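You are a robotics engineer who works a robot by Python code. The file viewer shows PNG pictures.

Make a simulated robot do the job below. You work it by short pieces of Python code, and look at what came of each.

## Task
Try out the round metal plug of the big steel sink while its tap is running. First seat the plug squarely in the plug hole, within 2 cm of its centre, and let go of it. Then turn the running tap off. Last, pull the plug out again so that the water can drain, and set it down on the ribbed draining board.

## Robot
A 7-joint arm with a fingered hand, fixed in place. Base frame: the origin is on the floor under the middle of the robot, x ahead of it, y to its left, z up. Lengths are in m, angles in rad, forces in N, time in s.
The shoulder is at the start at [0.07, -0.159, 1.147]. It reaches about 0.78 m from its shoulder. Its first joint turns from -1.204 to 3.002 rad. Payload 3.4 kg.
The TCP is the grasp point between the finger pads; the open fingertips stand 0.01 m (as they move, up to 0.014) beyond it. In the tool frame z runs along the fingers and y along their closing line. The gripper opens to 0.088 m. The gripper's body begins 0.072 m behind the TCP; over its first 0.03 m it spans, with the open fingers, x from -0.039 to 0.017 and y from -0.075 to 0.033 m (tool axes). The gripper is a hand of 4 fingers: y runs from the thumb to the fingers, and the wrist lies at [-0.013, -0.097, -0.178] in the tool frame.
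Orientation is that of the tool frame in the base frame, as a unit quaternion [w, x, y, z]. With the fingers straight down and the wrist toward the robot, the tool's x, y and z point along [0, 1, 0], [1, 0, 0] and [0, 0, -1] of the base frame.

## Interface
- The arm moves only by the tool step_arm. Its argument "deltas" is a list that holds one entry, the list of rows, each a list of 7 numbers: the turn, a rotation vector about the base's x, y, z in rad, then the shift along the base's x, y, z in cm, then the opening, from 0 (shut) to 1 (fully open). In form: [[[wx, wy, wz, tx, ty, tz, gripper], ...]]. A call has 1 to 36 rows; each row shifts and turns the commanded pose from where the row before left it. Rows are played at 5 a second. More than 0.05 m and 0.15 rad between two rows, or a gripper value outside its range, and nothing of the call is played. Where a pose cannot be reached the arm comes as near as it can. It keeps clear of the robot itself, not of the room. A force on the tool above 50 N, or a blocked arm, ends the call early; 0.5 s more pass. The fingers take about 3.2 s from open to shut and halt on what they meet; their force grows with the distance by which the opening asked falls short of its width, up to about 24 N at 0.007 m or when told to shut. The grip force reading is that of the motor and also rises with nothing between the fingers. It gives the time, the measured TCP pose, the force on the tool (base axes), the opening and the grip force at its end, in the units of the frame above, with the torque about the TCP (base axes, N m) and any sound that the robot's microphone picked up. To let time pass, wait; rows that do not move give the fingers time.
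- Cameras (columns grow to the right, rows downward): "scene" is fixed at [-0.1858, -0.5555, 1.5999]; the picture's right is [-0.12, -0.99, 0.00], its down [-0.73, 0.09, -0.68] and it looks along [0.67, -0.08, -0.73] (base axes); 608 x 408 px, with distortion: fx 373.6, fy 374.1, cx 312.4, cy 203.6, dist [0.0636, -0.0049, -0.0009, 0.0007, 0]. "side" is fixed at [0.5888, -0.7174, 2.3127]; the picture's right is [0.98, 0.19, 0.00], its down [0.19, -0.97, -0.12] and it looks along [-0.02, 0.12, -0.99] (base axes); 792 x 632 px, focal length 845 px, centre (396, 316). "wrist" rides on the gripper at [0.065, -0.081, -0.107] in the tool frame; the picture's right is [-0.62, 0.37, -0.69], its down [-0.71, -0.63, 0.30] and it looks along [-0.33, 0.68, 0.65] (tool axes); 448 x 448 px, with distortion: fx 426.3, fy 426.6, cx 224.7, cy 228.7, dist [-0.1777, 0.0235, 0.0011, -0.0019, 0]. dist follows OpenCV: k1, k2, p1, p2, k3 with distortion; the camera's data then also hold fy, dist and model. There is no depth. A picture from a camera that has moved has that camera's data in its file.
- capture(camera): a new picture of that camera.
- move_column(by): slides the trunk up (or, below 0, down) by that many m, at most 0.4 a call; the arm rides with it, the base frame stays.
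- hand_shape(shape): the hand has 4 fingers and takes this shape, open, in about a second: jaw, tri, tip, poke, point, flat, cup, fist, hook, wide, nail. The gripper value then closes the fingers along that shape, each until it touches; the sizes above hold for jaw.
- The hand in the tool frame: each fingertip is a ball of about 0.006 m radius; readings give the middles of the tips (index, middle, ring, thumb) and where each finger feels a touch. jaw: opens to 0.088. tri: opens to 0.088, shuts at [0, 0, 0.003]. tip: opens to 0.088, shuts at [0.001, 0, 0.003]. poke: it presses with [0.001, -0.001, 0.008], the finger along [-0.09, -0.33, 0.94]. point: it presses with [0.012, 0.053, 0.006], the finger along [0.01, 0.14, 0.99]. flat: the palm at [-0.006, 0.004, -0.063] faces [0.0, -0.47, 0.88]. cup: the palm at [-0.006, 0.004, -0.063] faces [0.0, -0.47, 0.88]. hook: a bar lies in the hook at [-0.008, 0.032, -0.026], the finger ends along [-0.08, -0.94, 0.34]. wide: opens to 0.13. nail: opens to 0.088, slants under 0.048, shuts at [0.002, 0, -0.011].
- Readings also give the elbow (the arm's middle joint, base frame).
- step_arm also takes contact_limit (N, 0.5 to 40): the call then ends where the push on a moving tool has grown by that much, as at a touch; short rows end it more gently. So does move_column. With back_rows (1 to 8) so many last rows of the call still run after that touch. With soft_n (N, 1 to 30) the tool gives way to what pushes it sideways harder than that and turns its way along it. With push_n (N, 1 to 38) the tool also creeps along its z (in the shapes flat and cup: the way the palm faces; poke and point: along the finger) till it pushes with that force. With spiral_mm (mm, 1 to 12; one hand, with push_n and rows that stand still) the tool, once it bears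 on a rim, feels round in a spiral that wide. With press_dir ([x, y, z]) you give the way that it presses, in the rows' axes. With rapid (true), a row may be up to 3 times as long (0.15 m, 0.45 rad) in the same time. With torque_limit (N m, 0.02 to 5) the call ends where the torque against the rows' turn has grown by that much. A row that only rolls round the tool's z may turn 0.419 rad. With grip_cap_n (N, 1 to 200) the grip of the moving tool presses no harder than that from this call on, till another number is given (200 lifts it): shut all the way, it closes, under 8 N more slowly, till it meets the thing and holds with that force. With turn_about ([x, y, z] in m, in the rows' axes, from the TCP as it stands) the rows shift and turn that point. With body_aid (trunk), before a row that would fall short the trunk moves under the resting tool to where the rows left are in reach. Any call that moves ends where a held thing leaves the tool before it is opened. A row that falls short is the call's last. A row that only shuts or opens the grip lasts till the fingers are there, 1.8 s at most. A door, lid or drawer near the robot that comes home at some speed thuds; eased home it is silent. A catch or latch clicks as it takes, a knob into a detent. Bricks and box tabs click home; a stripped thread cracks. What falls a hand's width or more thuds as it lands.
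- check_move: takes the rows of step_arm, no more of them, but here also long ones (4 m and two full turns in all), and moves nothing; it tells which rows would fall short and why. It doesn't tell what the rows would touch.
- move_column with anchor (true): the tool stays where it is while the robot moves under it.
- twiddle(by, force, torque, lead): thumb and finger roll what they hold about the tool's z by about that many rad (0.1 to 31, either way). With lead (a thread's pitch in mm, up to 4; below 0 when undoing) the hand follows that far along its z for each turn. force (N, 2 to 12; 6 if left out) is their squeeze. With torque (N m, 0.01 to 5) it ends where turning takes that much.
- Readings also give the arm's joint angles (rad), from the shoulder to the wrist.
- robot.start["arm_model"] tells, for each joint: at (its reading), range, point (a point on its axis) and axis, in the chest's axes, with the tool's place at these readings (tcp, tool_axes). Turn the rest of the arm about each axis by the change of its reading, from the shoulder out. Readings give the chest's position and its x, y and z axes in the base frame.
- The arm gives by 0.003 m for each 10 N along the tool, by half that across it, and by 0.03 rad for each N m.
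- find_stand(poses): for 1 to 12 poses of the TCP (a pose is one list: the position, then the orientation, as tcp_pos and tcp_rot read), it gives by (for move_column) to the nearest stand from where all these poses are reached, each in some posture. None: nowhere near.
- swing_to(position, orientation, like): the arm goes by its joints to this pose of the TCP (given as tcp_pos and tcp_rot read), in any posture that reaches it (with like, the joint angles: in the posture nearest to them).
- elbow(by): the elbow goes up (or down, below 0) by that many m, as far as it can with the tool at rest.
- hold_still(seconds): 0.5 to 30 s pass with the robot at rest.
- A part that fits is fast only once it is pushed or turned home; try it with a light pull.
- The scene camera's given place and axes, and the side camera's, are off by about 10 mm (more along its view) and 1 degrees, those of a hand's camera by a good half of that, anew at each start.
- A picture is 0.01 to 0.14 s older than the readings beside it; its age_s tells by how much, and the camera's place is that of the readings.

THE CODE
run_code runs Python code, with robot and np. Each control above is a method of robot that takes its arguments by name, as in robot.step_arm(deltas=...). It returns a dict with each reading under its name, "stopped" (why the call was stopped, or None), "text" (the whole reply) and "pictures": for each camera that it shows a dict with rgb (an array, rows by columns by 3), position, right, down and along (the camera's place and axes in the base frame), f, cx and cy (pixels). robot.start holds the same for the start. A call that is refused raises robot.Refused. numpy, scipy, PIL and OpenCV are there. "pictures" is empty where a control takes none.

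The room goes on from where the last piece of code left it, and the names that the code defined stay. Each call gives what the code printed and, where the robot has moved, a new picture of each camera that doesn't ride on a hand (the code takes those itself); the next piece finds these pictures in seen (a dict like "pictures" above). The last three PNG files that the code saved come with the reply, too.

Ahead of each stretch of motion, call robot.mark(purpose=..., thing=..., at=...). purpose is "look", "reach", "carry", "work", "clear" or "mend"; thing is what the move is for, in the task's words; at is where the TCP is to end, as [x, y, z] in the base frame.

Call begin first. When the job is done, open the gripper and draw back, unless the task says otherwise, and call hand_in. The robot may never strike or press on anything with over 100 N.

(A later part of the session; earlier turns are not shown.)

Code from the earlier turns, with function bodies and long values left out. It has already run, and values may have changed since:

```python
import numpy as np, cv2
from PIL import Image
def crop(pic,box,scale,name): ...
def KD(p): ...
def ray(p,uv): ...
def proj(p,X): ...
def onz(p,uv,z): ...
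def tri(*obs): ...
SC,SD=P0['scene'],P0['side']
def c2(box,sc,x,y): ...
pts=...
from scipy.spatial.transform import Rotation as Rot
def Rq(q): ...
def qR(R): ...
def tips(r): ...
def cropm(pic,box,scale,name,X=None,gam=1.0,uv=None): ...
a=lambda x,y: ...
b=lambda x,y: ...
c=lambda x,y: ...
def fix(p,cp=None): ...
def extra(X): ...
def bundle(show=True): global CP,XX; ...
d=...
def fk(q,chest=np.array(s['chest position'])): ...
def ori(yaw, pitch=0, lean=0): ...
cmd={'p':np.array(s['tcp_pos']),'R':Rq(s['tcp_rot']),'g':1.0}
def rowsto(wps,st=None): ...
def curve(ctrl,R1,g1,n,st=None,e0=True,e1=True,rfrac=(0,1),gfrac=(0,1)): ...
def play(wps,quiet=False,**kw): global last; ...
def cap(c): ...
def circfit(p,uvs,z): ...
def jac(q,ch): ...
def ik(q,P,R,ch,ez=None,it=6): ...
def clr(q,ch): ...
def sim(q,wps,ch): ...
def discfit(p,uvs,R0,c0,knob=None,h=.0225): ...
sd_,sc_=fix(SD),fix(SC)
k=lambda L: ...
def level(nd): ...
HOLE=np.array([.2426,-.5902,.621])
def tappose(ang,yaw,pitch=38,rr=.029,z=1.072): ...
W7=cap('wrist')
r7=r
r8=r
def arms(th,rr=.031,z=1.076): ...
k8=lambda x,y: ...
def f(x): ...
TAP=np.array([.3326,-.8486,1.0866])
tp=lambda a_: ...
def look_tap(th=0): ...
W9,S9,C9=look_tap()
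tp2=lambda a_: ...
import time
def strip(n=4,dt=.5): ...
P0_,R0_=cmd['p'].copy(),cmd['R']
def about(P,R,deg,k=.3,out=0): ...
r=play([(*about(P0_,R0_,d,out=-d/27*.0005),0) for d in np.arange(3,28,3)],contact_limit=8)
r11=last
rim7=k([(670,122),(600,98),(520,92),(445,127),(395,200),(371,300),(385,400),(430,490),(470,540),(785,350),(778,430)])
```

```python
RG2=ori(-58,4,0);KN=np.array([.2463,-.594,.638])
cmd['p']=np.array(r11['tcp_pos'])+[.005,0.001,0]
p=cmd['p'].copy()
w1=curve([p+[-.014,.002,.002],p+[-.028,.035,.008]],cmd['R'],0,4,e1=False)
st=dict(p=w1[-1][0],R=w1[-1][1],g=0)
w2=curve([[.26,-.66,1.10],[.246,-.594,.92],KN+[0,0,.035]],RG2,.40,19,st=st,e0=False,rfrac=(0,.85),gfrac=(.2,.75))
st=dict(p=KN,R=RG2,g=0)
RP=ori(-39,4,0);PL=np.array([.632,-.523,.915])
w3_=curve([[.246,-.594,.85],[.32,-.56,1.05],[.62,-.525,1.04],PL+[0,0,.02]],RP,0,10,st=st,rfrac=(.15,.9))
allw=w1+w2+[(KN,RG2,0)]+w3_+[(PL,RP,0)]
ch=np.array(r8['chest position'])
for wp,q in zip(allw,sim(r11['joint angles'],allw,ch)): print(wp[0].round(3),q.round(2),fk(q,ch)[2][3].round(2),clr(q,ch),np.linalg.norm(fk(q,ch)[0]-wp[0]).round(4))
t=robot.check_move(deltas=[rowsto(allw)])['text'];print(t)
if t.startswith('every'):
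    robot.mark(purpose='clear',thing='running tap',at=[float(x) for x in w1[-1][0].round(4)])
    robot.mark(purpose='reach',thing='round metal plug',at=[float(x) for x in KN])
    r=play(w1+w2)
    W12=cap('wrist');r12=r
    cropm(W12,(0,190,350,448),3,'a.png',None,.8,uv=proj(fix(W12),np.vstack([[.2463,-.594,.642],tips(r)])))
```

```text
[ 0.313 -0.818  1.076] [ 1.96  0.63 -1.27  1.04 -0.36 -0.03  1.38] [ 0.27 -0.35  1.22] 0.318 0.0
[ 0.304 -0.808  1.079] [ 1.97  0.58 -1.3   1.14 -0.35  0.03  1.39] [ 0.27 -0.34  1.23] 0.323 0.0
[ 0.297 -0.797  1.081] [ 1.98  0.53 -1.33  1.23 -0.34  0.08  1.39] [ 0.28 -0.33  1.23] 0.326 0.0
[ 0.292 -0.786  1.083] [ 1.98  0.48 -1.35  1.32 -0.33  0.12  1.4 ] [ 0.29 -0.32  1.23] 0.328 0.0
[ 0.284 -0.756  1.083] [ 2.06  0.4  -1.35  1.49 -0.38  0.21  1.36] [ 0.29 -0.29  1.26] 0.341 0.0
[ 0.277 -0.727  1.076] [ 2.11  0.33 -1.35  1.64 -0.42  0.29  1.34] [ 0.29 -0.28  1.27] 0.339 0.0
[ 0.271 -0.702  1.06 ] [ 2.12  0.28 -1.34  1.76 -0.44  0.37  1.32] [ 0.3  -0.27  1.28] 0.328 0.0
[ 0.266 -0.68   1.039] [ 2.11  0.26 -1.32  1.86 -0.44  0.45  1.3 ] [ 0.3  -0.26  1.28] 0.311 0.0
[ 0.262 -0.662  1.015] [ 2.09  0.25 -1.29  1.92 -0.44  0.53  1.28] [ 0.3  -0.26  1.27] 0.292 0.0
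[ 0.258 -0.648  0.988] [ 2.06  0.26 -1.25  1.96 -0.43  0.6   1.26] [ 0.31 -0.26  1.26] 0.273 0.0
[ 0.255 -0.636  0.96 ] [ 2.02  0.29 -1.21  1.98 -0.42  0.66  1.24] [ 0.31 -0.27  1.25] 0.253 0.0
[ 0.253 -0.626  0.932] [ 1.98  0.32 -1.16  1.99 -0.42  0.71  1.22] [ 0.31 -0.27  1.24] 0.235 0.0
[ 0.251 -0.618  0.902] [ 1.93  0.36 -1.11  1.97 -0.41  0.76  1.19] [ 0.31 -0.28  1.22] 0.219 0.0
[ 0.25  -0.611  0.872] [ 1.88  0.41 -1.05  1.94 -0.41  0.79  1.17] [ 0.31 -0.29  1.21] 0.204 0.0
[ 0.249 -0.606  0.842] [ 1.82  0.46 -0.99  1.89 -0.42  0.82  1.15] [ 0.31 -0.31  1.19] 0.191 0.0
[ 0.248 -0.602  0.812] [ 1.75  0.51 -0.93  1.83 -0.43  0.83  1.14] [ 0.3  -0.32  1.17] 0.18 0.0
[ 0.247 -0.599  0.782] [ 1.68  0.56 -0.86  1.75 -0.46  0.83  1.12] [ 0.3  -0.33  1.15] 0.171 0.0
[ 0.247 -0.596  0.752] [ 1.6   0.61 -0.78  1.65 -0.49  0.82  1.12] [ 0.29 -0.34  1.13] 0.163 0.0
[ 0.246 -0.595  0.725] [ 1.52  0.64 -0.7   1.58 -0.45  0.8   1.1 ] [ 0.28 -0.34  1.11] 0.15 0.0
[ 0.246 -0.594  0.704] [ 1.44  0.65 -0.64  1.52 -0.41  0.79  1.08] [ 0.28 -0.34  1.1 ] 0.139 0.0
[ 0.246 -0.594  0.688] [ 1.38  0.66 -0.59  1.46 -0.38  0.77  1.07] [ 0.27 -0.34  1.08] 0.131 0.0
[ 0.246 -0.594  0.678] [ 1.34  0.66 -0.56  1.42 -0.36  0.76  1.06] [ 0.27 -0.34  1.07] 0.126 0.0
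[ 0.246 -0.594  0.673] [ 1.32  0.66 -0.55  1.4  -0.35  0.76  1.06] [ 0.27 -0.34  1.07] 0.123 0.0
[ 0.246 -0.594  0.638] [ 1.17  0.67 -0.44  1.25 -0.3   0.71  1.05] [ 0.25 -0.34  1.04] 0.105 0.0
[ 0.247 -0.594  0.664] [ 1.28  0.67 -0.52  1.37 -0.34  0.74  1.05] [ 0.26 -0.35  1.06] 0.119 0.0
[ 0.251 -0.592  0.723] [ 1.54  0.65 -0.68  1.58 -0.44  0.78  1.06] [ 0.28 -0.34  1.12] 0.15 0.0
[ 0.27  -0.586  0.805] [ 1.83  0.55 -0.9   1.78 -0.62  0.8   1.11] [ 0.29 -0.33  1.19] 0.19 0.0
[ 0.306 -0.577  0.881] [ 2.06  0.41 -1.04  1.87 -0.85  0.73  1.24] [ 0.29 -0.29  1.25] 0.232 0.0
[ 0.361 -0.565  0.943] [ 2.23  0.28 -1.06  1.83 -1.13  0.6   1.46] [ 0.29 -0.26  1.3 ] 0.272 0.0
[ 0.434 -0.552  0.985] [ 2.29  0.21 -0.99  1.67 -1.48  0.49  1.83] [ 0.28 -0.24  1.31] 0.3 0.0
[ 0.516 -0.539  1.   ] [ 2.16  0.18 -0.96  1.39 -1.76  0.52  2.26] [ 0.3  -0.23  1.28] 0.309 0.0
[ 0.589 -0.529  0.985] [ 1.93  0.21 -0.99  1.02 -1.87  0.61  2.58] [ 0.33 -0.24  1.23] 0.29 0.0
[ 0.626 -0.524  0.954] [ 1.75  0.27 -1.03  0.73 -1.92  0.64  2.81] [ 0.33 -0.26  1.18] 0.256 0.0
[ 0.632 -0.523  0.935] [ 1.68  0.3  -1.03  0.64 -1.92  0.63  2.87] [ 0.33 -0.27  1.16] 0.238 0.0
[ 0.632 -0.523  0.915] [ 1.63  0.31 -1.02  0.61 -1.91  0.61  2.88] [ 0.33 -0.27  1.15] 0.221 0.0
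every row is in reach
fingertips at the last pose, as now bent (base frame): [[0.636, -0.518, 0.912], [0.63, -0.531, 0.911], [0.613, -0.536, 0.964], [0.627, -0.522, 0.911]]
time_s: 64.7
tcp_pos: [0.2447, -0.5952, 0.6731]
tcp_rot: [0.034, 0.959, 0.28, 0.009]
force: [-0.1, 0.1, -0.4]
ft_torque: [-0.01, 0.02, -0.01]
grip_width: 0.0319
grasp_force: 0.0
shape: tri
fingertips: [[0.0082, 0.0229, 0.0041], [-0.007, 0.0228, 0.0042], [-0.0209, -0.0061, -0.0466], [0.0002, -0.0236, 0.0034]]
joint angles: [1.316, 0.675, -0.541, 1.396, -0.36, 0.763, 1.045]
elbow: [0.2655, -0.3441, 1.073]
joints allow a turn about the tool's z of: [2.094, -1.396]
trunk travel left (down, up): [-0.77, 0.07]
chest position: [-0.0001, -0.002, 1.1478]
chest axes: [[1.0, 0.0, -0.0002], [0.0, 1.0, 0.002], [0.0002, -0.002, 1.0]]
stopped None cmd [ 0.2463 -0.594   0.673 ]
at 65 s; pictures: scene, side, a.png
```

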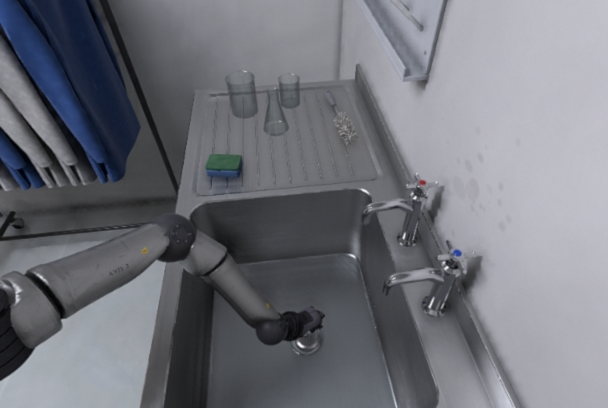

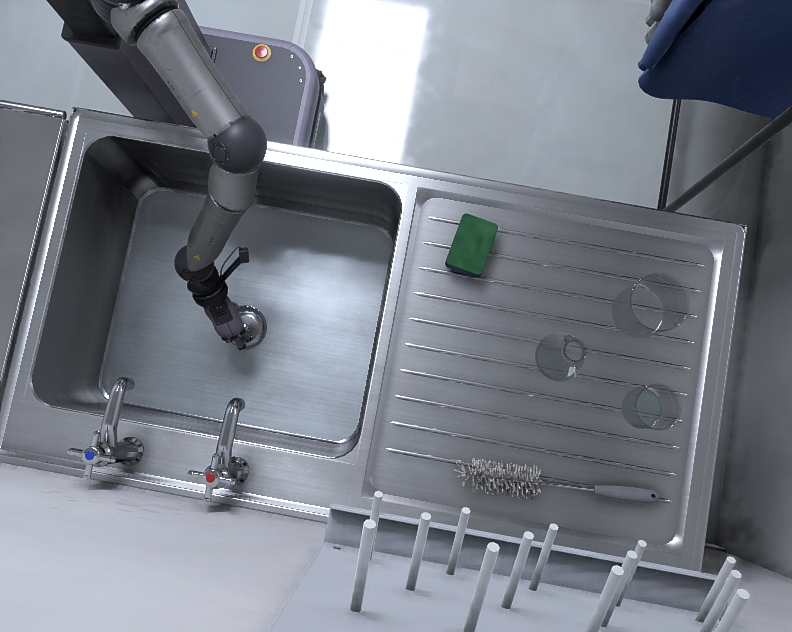

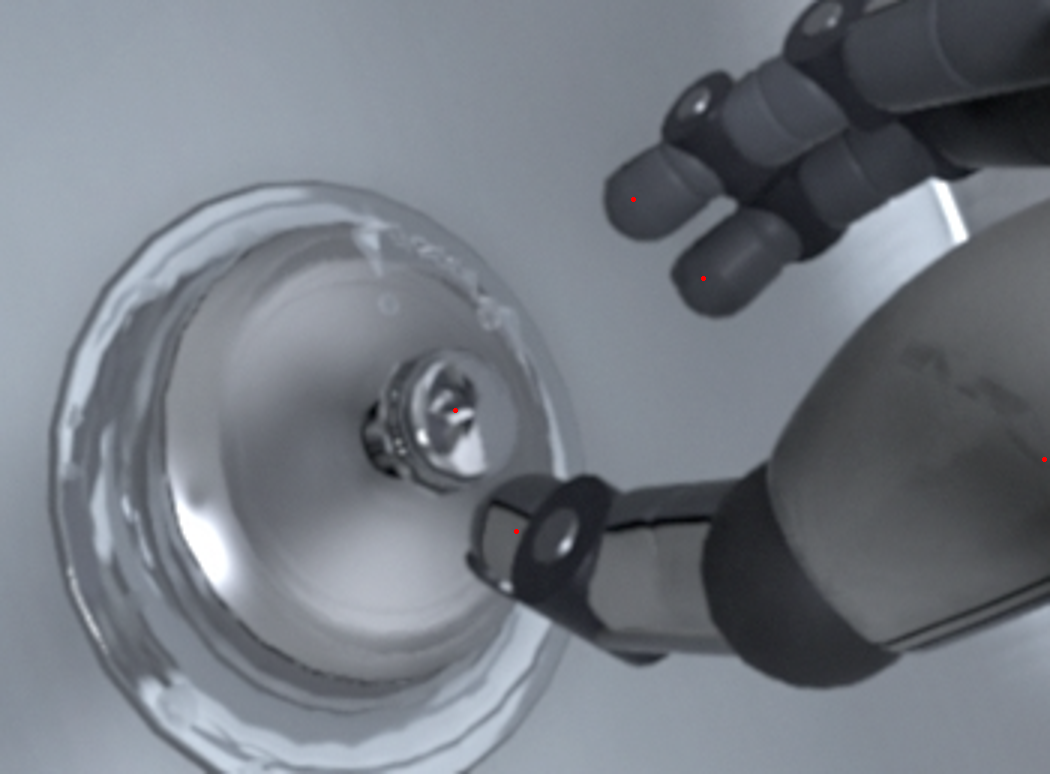

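```python
rim12=k([(165,430),(180,320),(230,252),(320,224),(420,255),(505,330),(552,440),(500,630),(440,675),(370,686),(280,650),(215,585),(178,510)])
print(discfit(W12,rim12,.0341,HOLE,k([(466,415)])[0]),onz(fix(W12),k([(466,415)])[0],.642))
cmd['p']=np.array(r12['tcp_pos'])
KN=np.array([.2455,-.5945,.6385])
r=play(curve([KN+[0,0,.008]],RG2,.40,3,e1=False),quiet=True)
r=play(curve([KN],RG2,.36,2,e0=False),contact_limit=3)
if not r['stopped']:
    r=play([(cmd['p'],cmd['R'],0.0)]*2,grip_cap_n=12)
W13=cap('wrist');r13=r
cropm(W13,(0,190,350,448),3,'a.png',None,.8)
print(tips(r))
```

```text
(array([ 0.2453, -0.5954,  0.6207]), array([ 3. , -2.2]), np.float64(30.21)) [ 0.24517636 -0.59552799  0.642     ]
time_s: 67.0
tcp_pos: [0.2465, -0.5936, 0.6375]
tcp_rot: [0.034, 0.959, 0.28, 0.009]
force: [0.4, -0.2, -0.9]
ft_torque: [-0.02, 0.0, 0.0]
grip_width: 0.0305
grasp_force: 0.1
shape: tri
fingertips: [[0.0078, 0.0222, 0.0033], [-0.0063, 0.0217, 0.0037], [-0.0209, -0.0061, -0.0466], [-0.0004, -0.0238, 0.0032]]
joint angles: [1.168, 0.679, -0.436, 1.25, -0.302, 0.714, 1.033]
elbow: [0.2517, -0.3445, 1.0417]
joints allow a turn about the tool's z of: [1.92, -1.222]
trunk travel left (down, up): [-0.77, 0.07]
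chest position: [-0.0001, -0.002, 1.1478]
chest axes: [[1.0, 0.0, -0.0002], [0.0, 1.0, 0.0019], [0.0002, -0.0019, 1.0]]
stopped None cmd [ 0.2455 -0.5945  0.6385] 

time_s: 68.9
tcp_pos: [0.2465, -0.5935, 0.6371]
tcp_rot: [0.034, 0.959, 0.28, 0.009]
force: [-0.8, -0.1, 0.3]
mean force: [0.04, 0.08, 0.07]
ft_torque: [-0.02, -0.03, 0.01]
grip_width: 0.0096
grasp_force: 12.1
shape: tri
fingertips: [[0.0083, 0.0093, 0.0037], [-0.0079, 0.0093, 0.0034], [-0.0211, -0.0064, -0.0522], [-0.0002, -0.0127, 0.0026]]
touch: [[0.0066, 0.0088, 0.003], [-0.0069, 0.0093, -0.0002], -, [-0.0003, -0.0105, 0.0]]
joint angles: [1.166, 0.679, -0.435, 1.248, -0.302, 0.714, 1.033]
elbow: [0.2517, -0.3445, 1.0417]
joints allow a turn about the tool's z of: [1.92, -1.222]
trunk travel left (down, up): [-0.77, 0.07]
chest position: [-0.0001, -0.002, 1.1478]
chest axes: [[1.0, 0.0, -0.0002], [0.0, 1.0, 0.002], [0.0002, -0.002, 1.0]]
stopped None cmd [ 0.2455 -0.5945  0.6385] 

[[ 0.25862292 -0.59707648  0.63404818]
 [ 0.24495654 -0.60577432  0.63437626]
 [ 0.22338242 -0.59632809  0.68875839]
 [ 0.23960858 -0.58308626  0.63361398]]
at 69 s; pictures: scene, side, a.png
```

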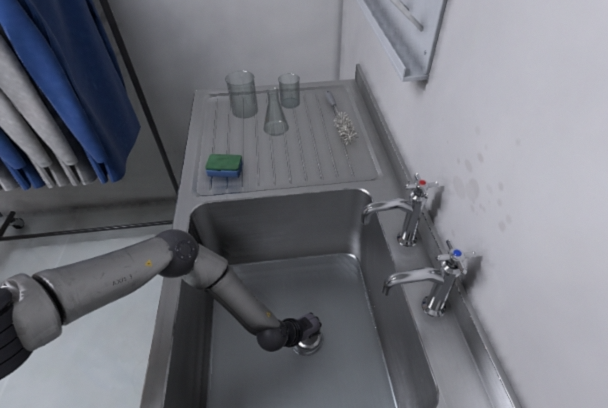

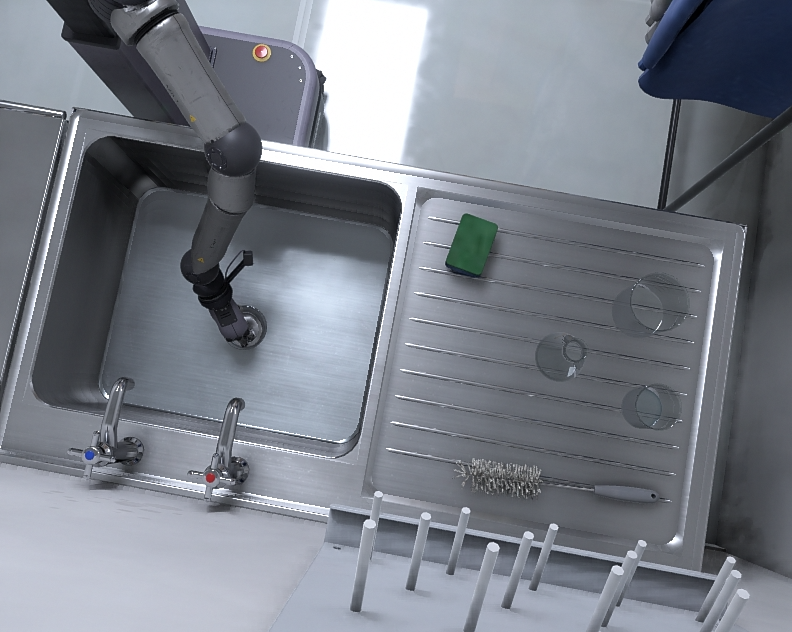

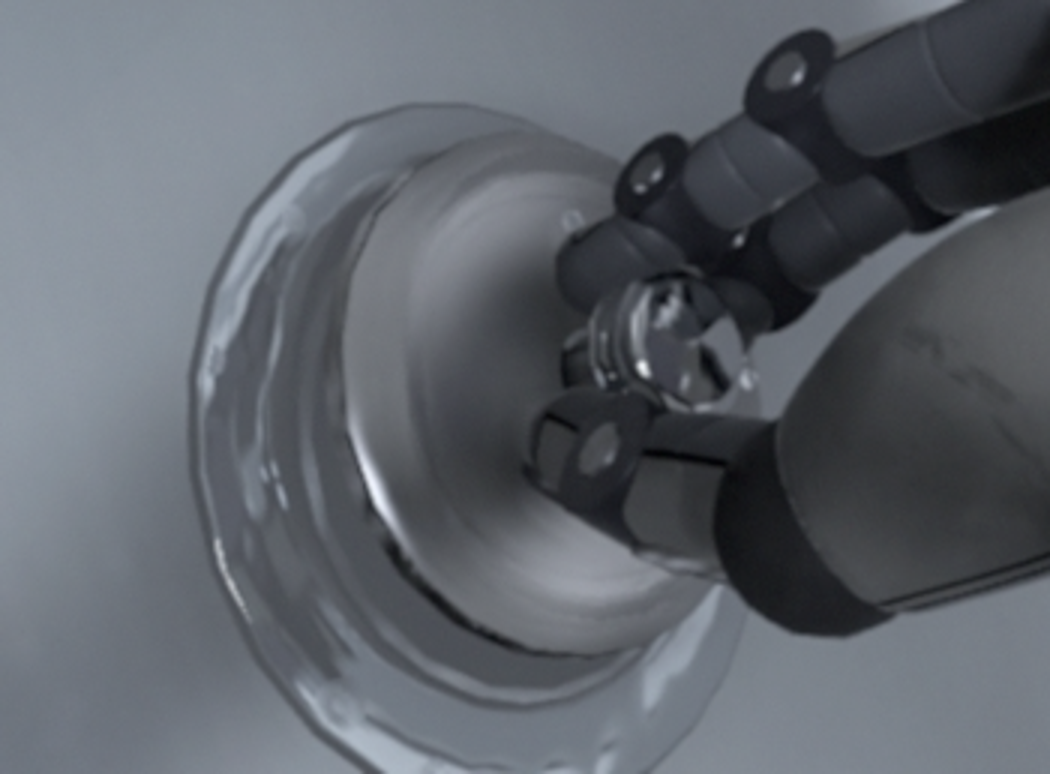

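```python
rim13=k([(612,160),(520,132),(450,148),(390,195),(355,268),(342,365),(352,450),(405,557),(480,622),(560,654),(640,648),(705,600),(760,395)])
cfit,nd,cost=discfit(W13,rim13,.0341,HOLE,k([(688,343)])[0]);print(cfit,nd,cost)
inh=Rq(r13['tcp_rot']).inv().apply(cfit-r13['tcp_pos']);print(inh)
print(XX['rib3'],XX['rib4'],XX['sponge'])
RP=ori(-48,1.5,3.5)
CEN=np.array([.633,(XX['rib3'][1]+XX['rib4'][1])/2,.900]);PL=CEN-RP.apply(inh);print(PL)
cmd['p']=np.array(r13['tcp_pos']);p=cmd['p'].copy()
w=curve([p+[0,0,.24],[.30,-.56,1.06],[PL[0]-.01,PL[1],1.04],PL+[0,0,.025]],RP,0,24,rfrac=(.15,.9))
allw=w+[(PL-[0,0,.008],RP,0)]
for wp,q in zip(allw,sim(r13['joint angles'],allw,ch)): print(wp[0].round(3),q.round(2),clr(q,ch),np.linalg.norm(fk(q,ch)[0]-wp[0]).round(4))
t=robot.check_move(deltas=[rowsto(allw)])['text'];print(t)
if t.startswith('every'):
    robot.mark(purpose='carry',thing='round metal plug',at=[float(x) for x in PL.round(4)])
    r=play(w)
    W14=cap('wrist');r14=r
    cropm(W14,(0,0,448,448),2.4,'a.png',None,.8,uv=proj(fix(W14),np.vstack([CEN,XX['rib3'],XX['rib4'],XX['rib5'],XX['rib4']+[.1,0,0],XX['rib3']+[.1,0,0]])))
```

```text
[ 0.2467 -0.599   0.6241] [0.5 4. ] 5.7
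[-0.00276739  0.00381775  0.01330625]
[ 0.57400001 -0.49998285  0.89491235] [ 0.57380511 -0.54510853  0.89499578] [ 0.65671705 -0.4057553   0.92315037]
[ 0.63165977 -0.51814313  0.91334583]
[ 0.247 -0.593  0.644] [ 1.2   0.68 -0.45  1.28 -0.31  0.72  1.04] 0.109 0.0
[ 0.247 -0.593  0.657] [ 1.26  0.68 -0.49  1.34 -0.33  0.73  1.04] 0.117 0.0
[ 0.247 -0.593  0.676] [ 1.34  0.68 -0.54  1.42 -0.36  0.75  1.04] 0.127 0.0
[ 0.248 -0.593  0.7  ] [ 1.45  0.67 -0.62  1.51 -0.4   0.77  1.04] 0.139 0.0
[ 0.251 -0.592  0.731] [ 1.57  0.64 -0.71  1.61 -0.45  0.79  1.06] 0.154 0.0
[ 0.255 -0.59   0.767] [ 1.7   0.61 -0.81  1.7  -0.53  0.8   1.09] 0.171 0.0
[ 0.263 -0.587  0.802] [ 1.82  0.56 -0.9   1.78 -0.62  0.8   1.13] 0.189 0.0
[ 0.273 -0.584  0.837] [ 1.93  0.5  -0.98  1.84 -0.72  0.79  1.19] 0.208 0.0
[ 0.287 -0.58   0.87 ] [ 2.03  0.44 -1.05  1.88 -0.82  0.75  1.26] 0.227 0.0
[ 0.304 -0.575  0.901] [ 2.12  0.37 -1.09  1.89 -0.94  0.7   1.34] 0.245 0.0
[ 0.326 -0.57   0.929] [ 2.2   0.31 -1.1   1.89 -1.06  0.64  1.45] 0.264 0.0
[ 0.352 -0.564  0.954] [ 2.26  0.26 -1.09  1.85 -1.2   0.58  1.59] 0.281 0.0
[ 0.382 -0.558  0.974] [ 2.29  0.22 -1.07  1.8  -1.36  0.53  1.77] 0.295 0.0
[ 0.414 -0.552  0.989] [ 2.28  0.18 -1.05  1.72 -1.51  0.51  1.97] 0.305 0.0
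[ 0.448 -0.546  0.999] [ 2.24  0.15 -1.04  1.62 -1.63  0.53  2.17] 0.312 0.0
[ 0.483 -0.54   1.005] [ 2.17  0.12 -1.04  1.5  -1.72  0.57  2.35] 0.315 0.0
[ 0.519 -0.534  1.005] [ 2.08  0.12 -1.06  1.36 -1.78  0.61  2.52] 0.312 0.0
[ 0.553 -0.529  1.   ] [ 1.99  0.13 -1.07  1.2  -1.83  0.65  2.67] 0.305 0.0
[ 0.582 -0.524  0.991] [ 1.91  0.16 -1.09  1.04 -1.87  0.68  2.8 ] 0.293 0.0
[ 0.604 -0.521  0.979] [ 1.82  0.19 -1.11  0.89 -1.89  0.7   2.92] 0.279 0.0
[ 0.619 -0.519  0.966] [ 1.75  0.23 -1.14  0.76 -1.9   0.72  3.  ] 0.264 0.0007
[ 0.627 -0.519  0.953] [ 1.68  0.25 -1.18  0.67 -1.88  0.73  3.  ] 0.25 0.0028
[ 0.631 -0.518  0.944] [ 1.64  0.27 -1.21  0.62 -1.84  0.74  3.  ] 0.24 0.0037
[ 0.632 -0.518  0.938] [ 1.61  0.27 -1.25  0.6  -1.8   0.75  3.  ] 0.234 0.0039
[ 0.632 -0.518  0.905] [ 1.53  0.29 -1.26  0.54 -1.75  0.71  3.  ] 0.206 0.0048
every row is in reach
fingertips at the last pose, as now bent (base frame): [[0.645, -0.52, 0.903], [0.633, -0.531, 0.902], [0.61, -0.53, 0.956], [0.625, -0.51, 0.903]]
time_s: 74.7
tcp_pos: [0.6335, -0.5195, 0.938]
tcp_rot: [0.003, 0.932, 0.362, 0.034]
force: [-0.5, 1.3, 0.2]
ft_torque: [0.0, -0.02, -0.03]
grip_width: 0.0097
grasp_force: 11.6
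shape: tri
fingertips: [[0.0083, 0.0093, 0.0037], [-0.0079, 0.0093, 0.0034], [-0.0212, -0.0038, -0.0551], [-0.0002, -0.0127, 0.0026]]
touch: [[0.0063, 0.0086, 0.0026], [-0.0075, 0.0092, 0.0004], -, [0.0005, -0.0099, 0.0]]
joint angles: [1.859, 0.634, 0.14, 0.597, -0.644, -0.599, 0.586]
elbow: [0.2945, -0.3221, 1.1823]
joints allow a turn about the tool's z of: [0.349, -0.524]
trunk travel left (down, up): [-0.77, 0.07]
chest position: [0.0001, -0.0011, 1.1472]
chest axes: [[1.0, 0.0, -0.001], [0.0, 1.0, 0.0018], [0.001, -0.0018, 1.0]]
stopped None cmd [ 0.6317 -0.5181  0.9383]
at 75 s; pictures: scene, side, a.png
```

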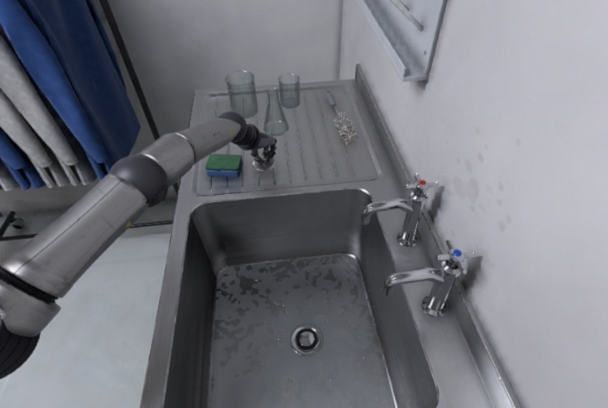

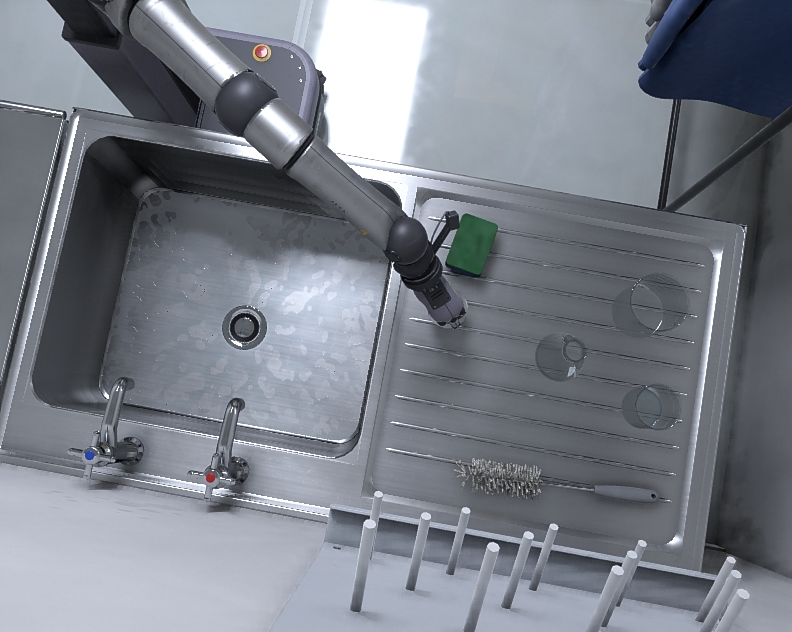

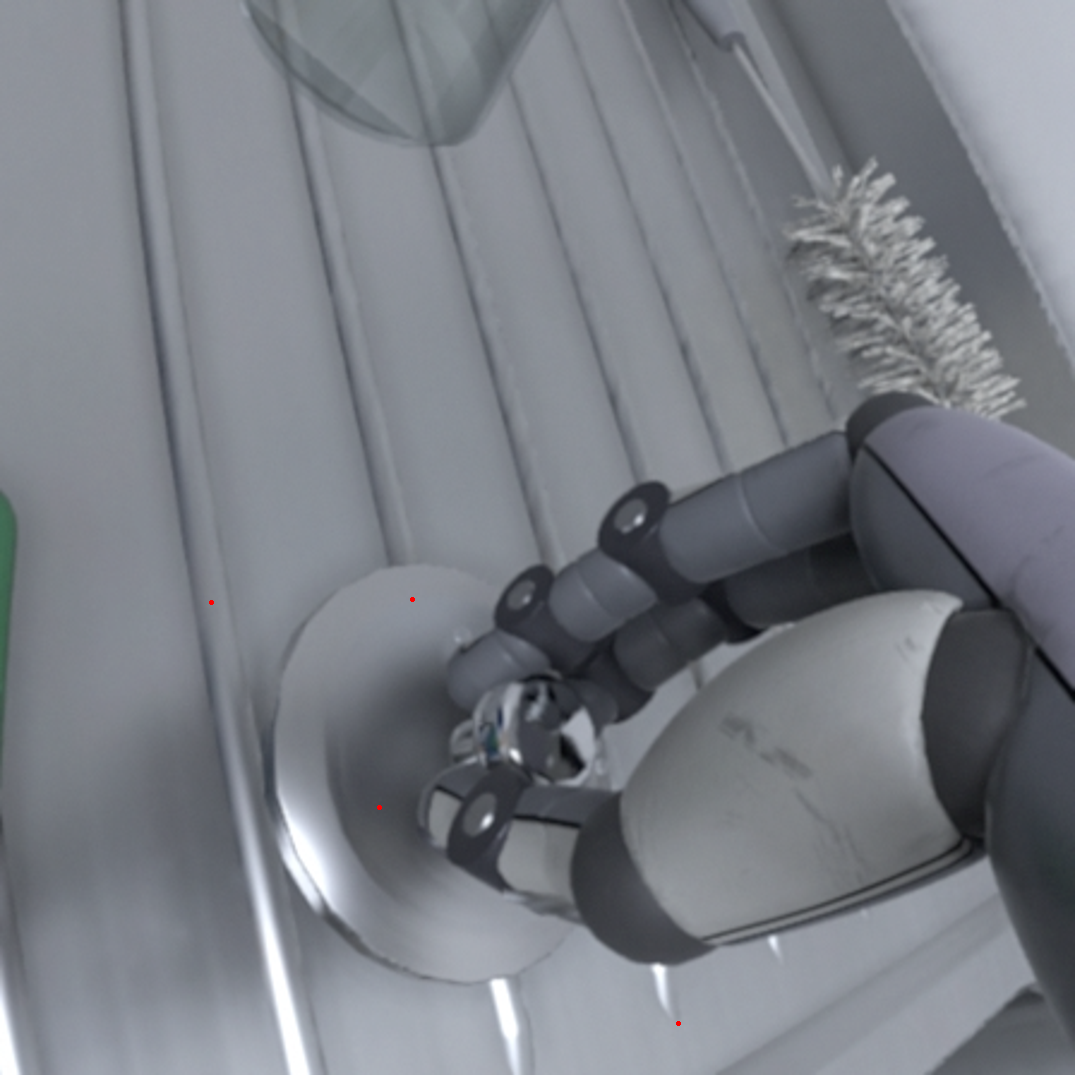

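```python
cmd['p']=np.array(r14['tcp_pos'])
r=play(curve([[.633,-.5185,.902]],RP,0,12,e0=False,e1=False),contact_limit=2.5)
W15=cap('wrist');r15=r
cropm(W15,(0,190,350,448),3,'a.png',None,.8)
```

```text
time_s: 77.5
tcp_pos: [0.6324, -0.5184, 0.912]
tcp_rot: [0.002, 0.932, 0.362, 0.034]
force: [-0.8, -0.4, 0.5]
ft_torque: [0.0, 0.0, 0.01]
grip_width: 0.0108
grasp_force: 12.1
shape: tri
fingertips: [[0.0071, 0.009, 0.004], [-0.0087, 0.0085, 0.0019], [-0.0212, -0.0038, -0.0551], [-0.0002, -0.0127, 0.0026]]
touch: [[0.0053, 0.0086, 0.0019], [-0.0073, 0.0091, 0.0004], -, [0.0003, -0.01, 0.0003]]
joint angles: [1.782, 0.628, 0.155, 0.562, -0.621, -0.565, 0.588]
elbow: [0.2998, -0.3183, 1.1672]
joints allow a turn about the tool's z of: [0.175, -0.524]
trunk travel left (down, up): [-0.77, 0.07]
chest position: [-0.0001, -0.001, 1.1472]
chest axes: [[1.0, 0.0, -0.0009], [0.0, 1.0, 0.0017], [0.0009, -0.0017, 1.0]]
stopped in row 11: the force on the tool changed by as much as was asked; the commanded pose now lies on the row's line, as far along as the tool got
stopped stopped in row 11: the force on the tool changed by as much as was asked; the commanded pose now lies on the row's line, as far along as the tool got cmd [ 0.6324 -0.5184  0.912 ]
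at 77 s; pictures: scene, side, a.png
```

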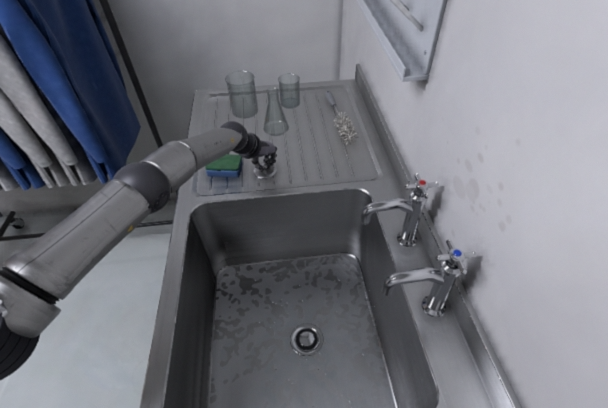

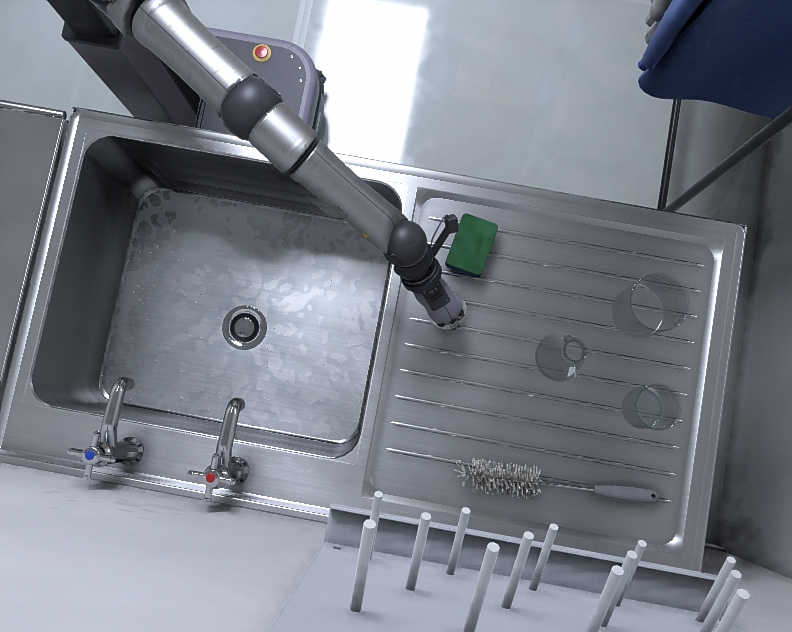

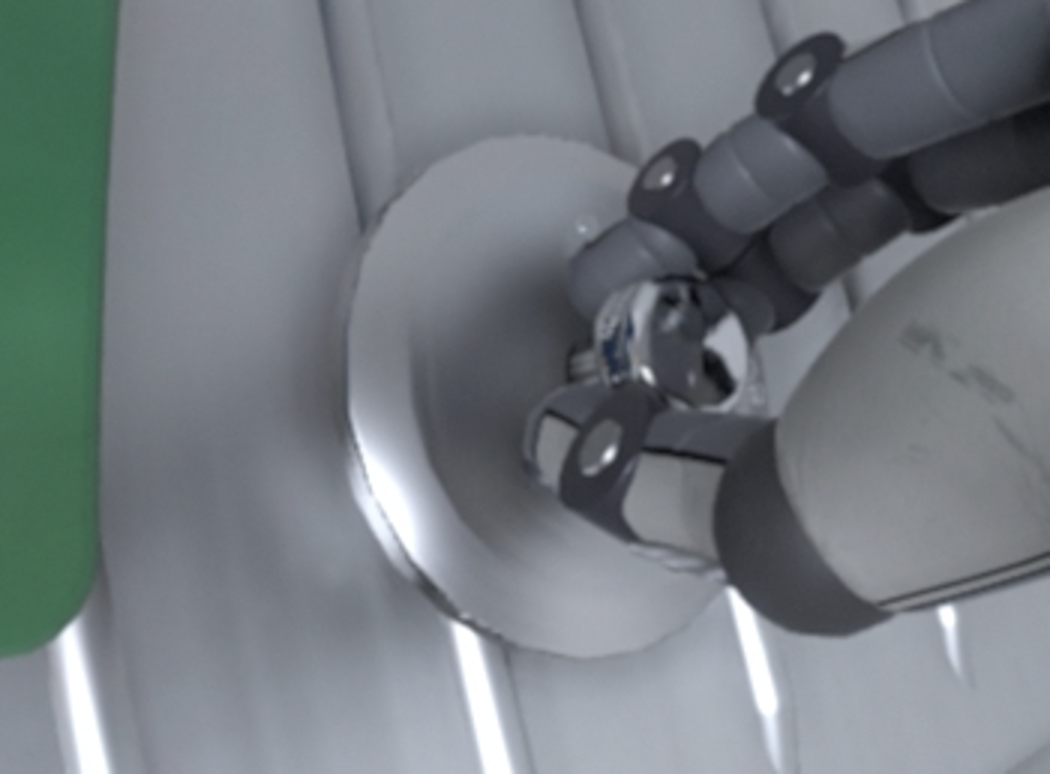

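```python
END=np.array([.51,-.44,1.08])
robot.mark(purpose='clear',thing='round metal plug',at=[float(x) for x in END])
r=play([(cmd['p']+[0,0,.001],cmd['R'],0.38)],quiet=True);print(r['grip_width'],r['force'],r.get('touch'))
assert r['grip_width']>.027
p=cmd['p'].copy()
r=play(curve([p+[0,0,.07],p+[-.02,.01,.13],END],cmd['R'],1.0,11,gfrac=(.1,.9)))
S=cap('side');C=cap('scene')
cropm(S,(380,200,600,400),4,'a.png',None,.9)
d=np.abs(S['rgb'].astype(int)-SD['rgb'].astype(int)).clip(0,85).astype(np.uint8)*3
Image.fromarray(d).save('b.png')
cropm(C,(190,130,480,370),3.5,'c.png',None,.8)
```

```text
0.0181 [-1.2, -1.4, -0.8] [[0.0043, 0.0133, 0.003], [-0.0082, 0.0123, 0.0032], None, None]
Traceback (most recent call last):
  File "code31", line 5, in <module>
    assert r['grip_width']>.027
           ^^^^^^^^^^^^^^^^^^^^
AssertionError
at 78 s; pictures: scene, side
```

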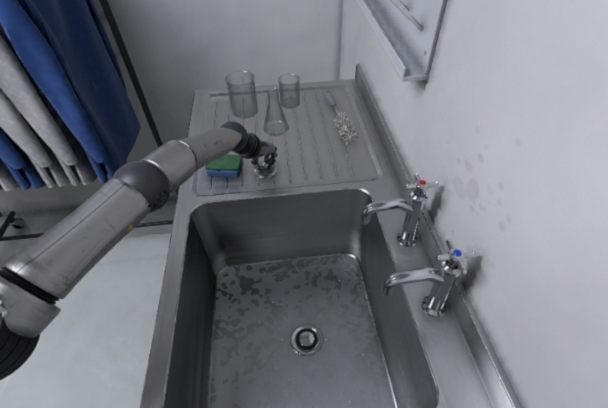

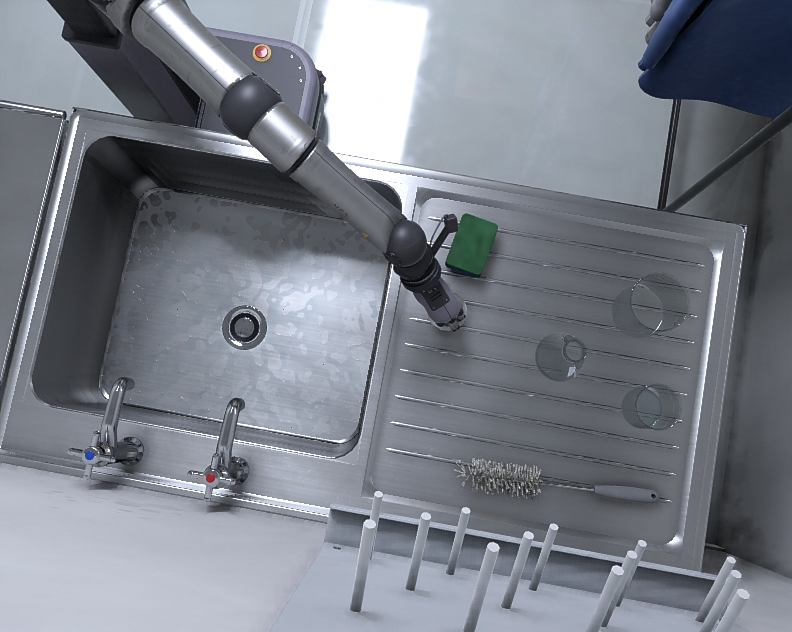

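```python
r=play([(cmd['p'],cmd['R'],0.44)],quiet=True);print(r['grip_width'],r['force'],r.get('touch'))
assert r['grip_width']>.03
p=cmd['p'].copy()
r=play(curve([p+[0,0,.07],p+[-.02,.01,.13],END],cmd['R'],1.0,11,gfrac=(.05,.8)))
S=cap('side');C=cap('scene')
cropm(S,(380,200,600,400),4,'a.png',None,.9)
d=np.abs(S['rgb'].astype(int)-SD['rgb'].astype(int)).clip(0,85).astype(np.uint8)*3
Image.fromarray(d).save('b.png')
cropm(C,(190,130,480,370),3.5,'c.png',None,.8)
```

```text
0.0365 [0.0, 0.4, 0.3] None
time_s: 82.9
tcp_pos: [0.5099, -0.4394, 1.0802]
tcp_rot: [0.003, 0.932, 0.362, 0.034]
force: [-0.3, 0.5, 0.2]
ft_torque: [0.01, 0.0, 0.02]
grip_width: 0.0816
grasp_force: 0.0
shape: tri
fingertips: [[0.0068, 0.0498, 0.002], [-0.0071, 0.0502, 0.0037], [-0.0199, -0.0059, -0.0459], [-0.0005, -0.0497, 0.0012]]
joint angles: [2.812, 0.401, -0.375, 1.655, -0.836, -0.463, 0.93]
elbow: [0.1761, -0.2782, 1.3775]
joints allow a turn about the tool's z of: [1.92, -0.524]
trunk travel left (down, up): [-0.77, 0.07]
chest position: [0.0009, -0.0023, 1.1473]
chest axes: [[1.0, 0.0, -0.0004], [0.0, 1.0, 0.0015], [0.0004, -0.0015, 1.0]]
stopped None cmd [ 0.51 -0.44  1.08]
at 83 s; pictures: scene, side, a.png, b.png, c.png
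```

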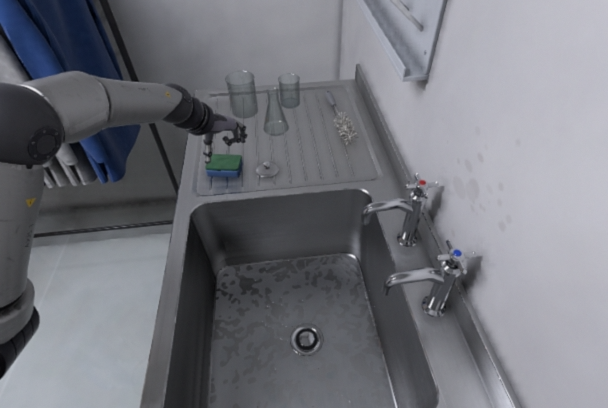

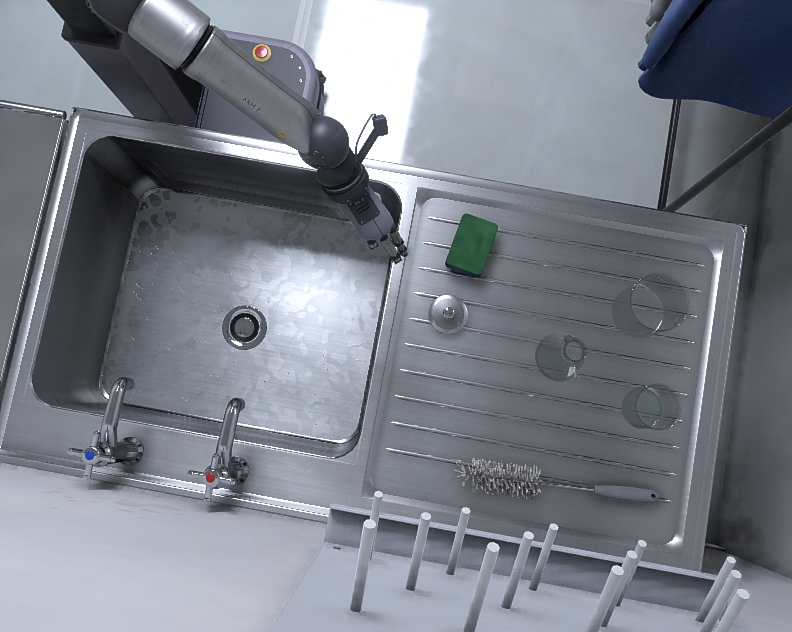

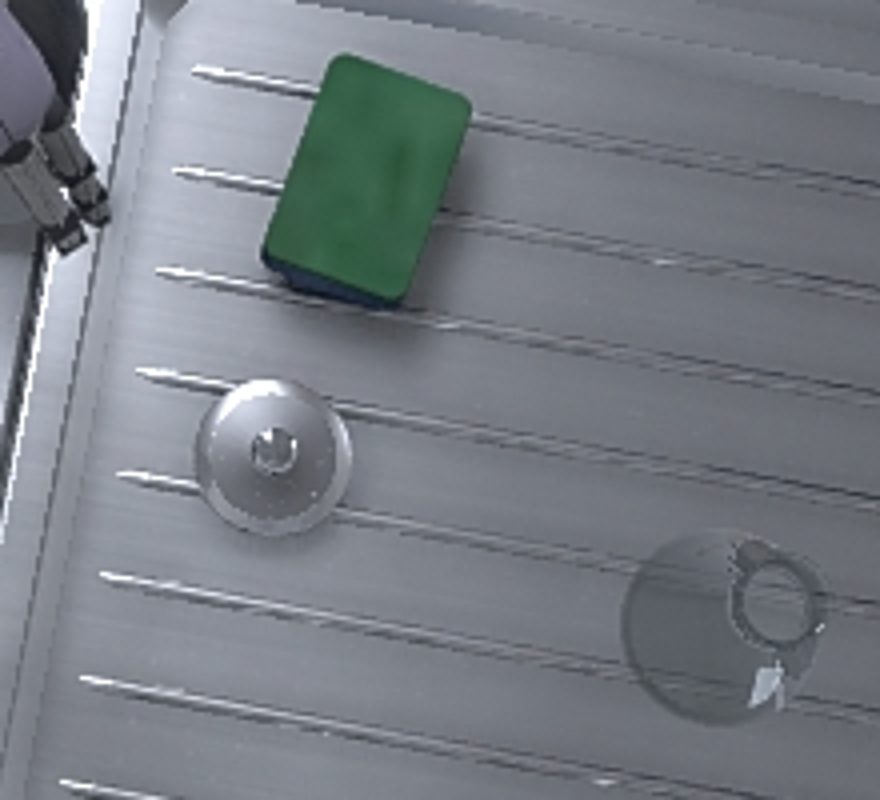

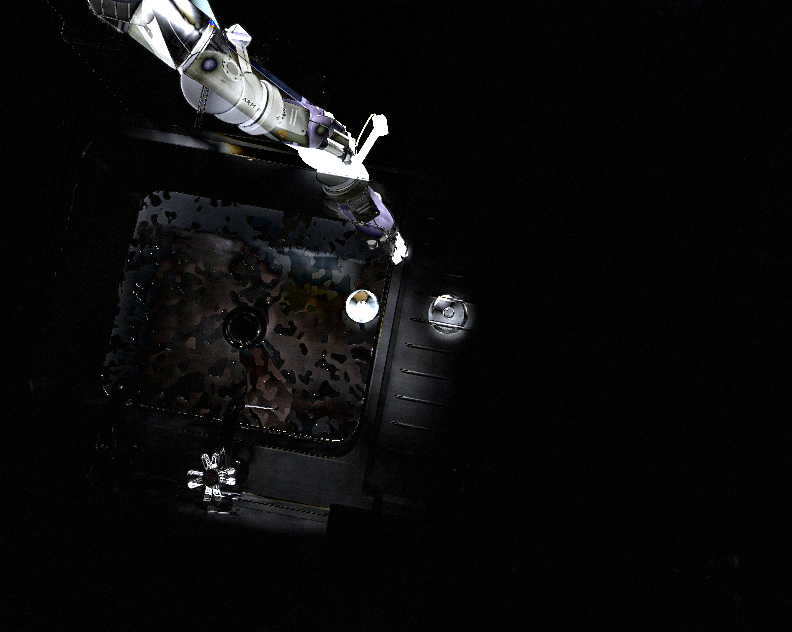

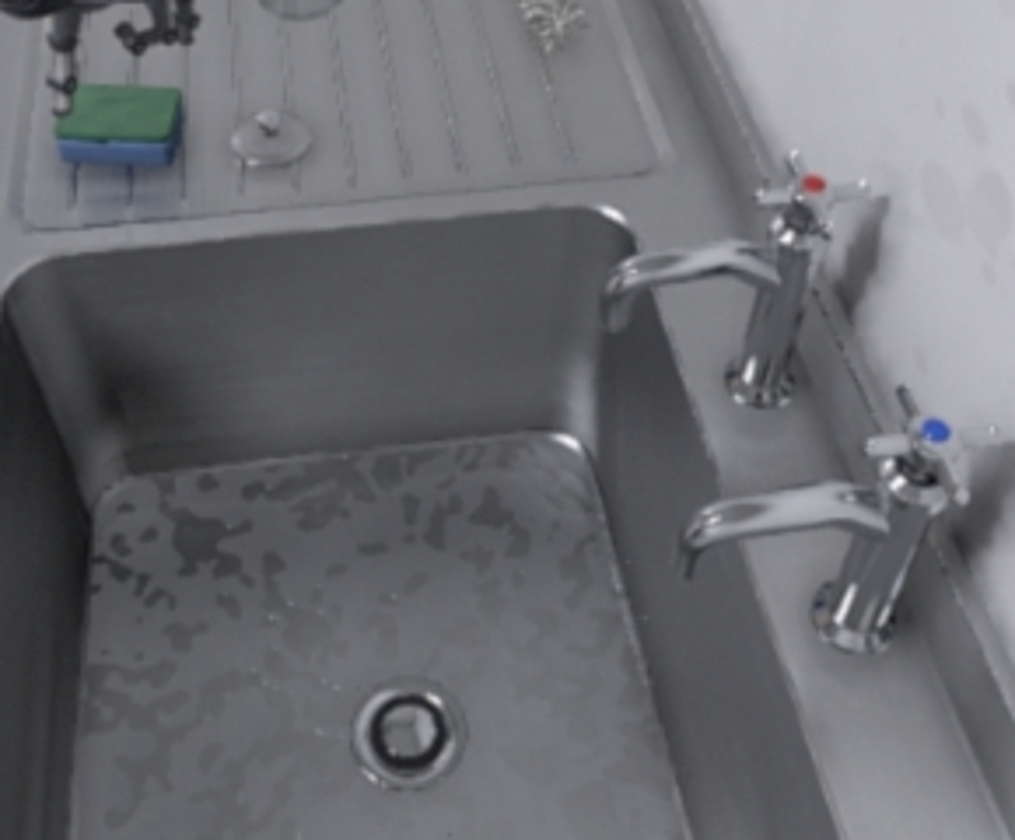

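Request:
hand_in()

```text
Handed in.
```

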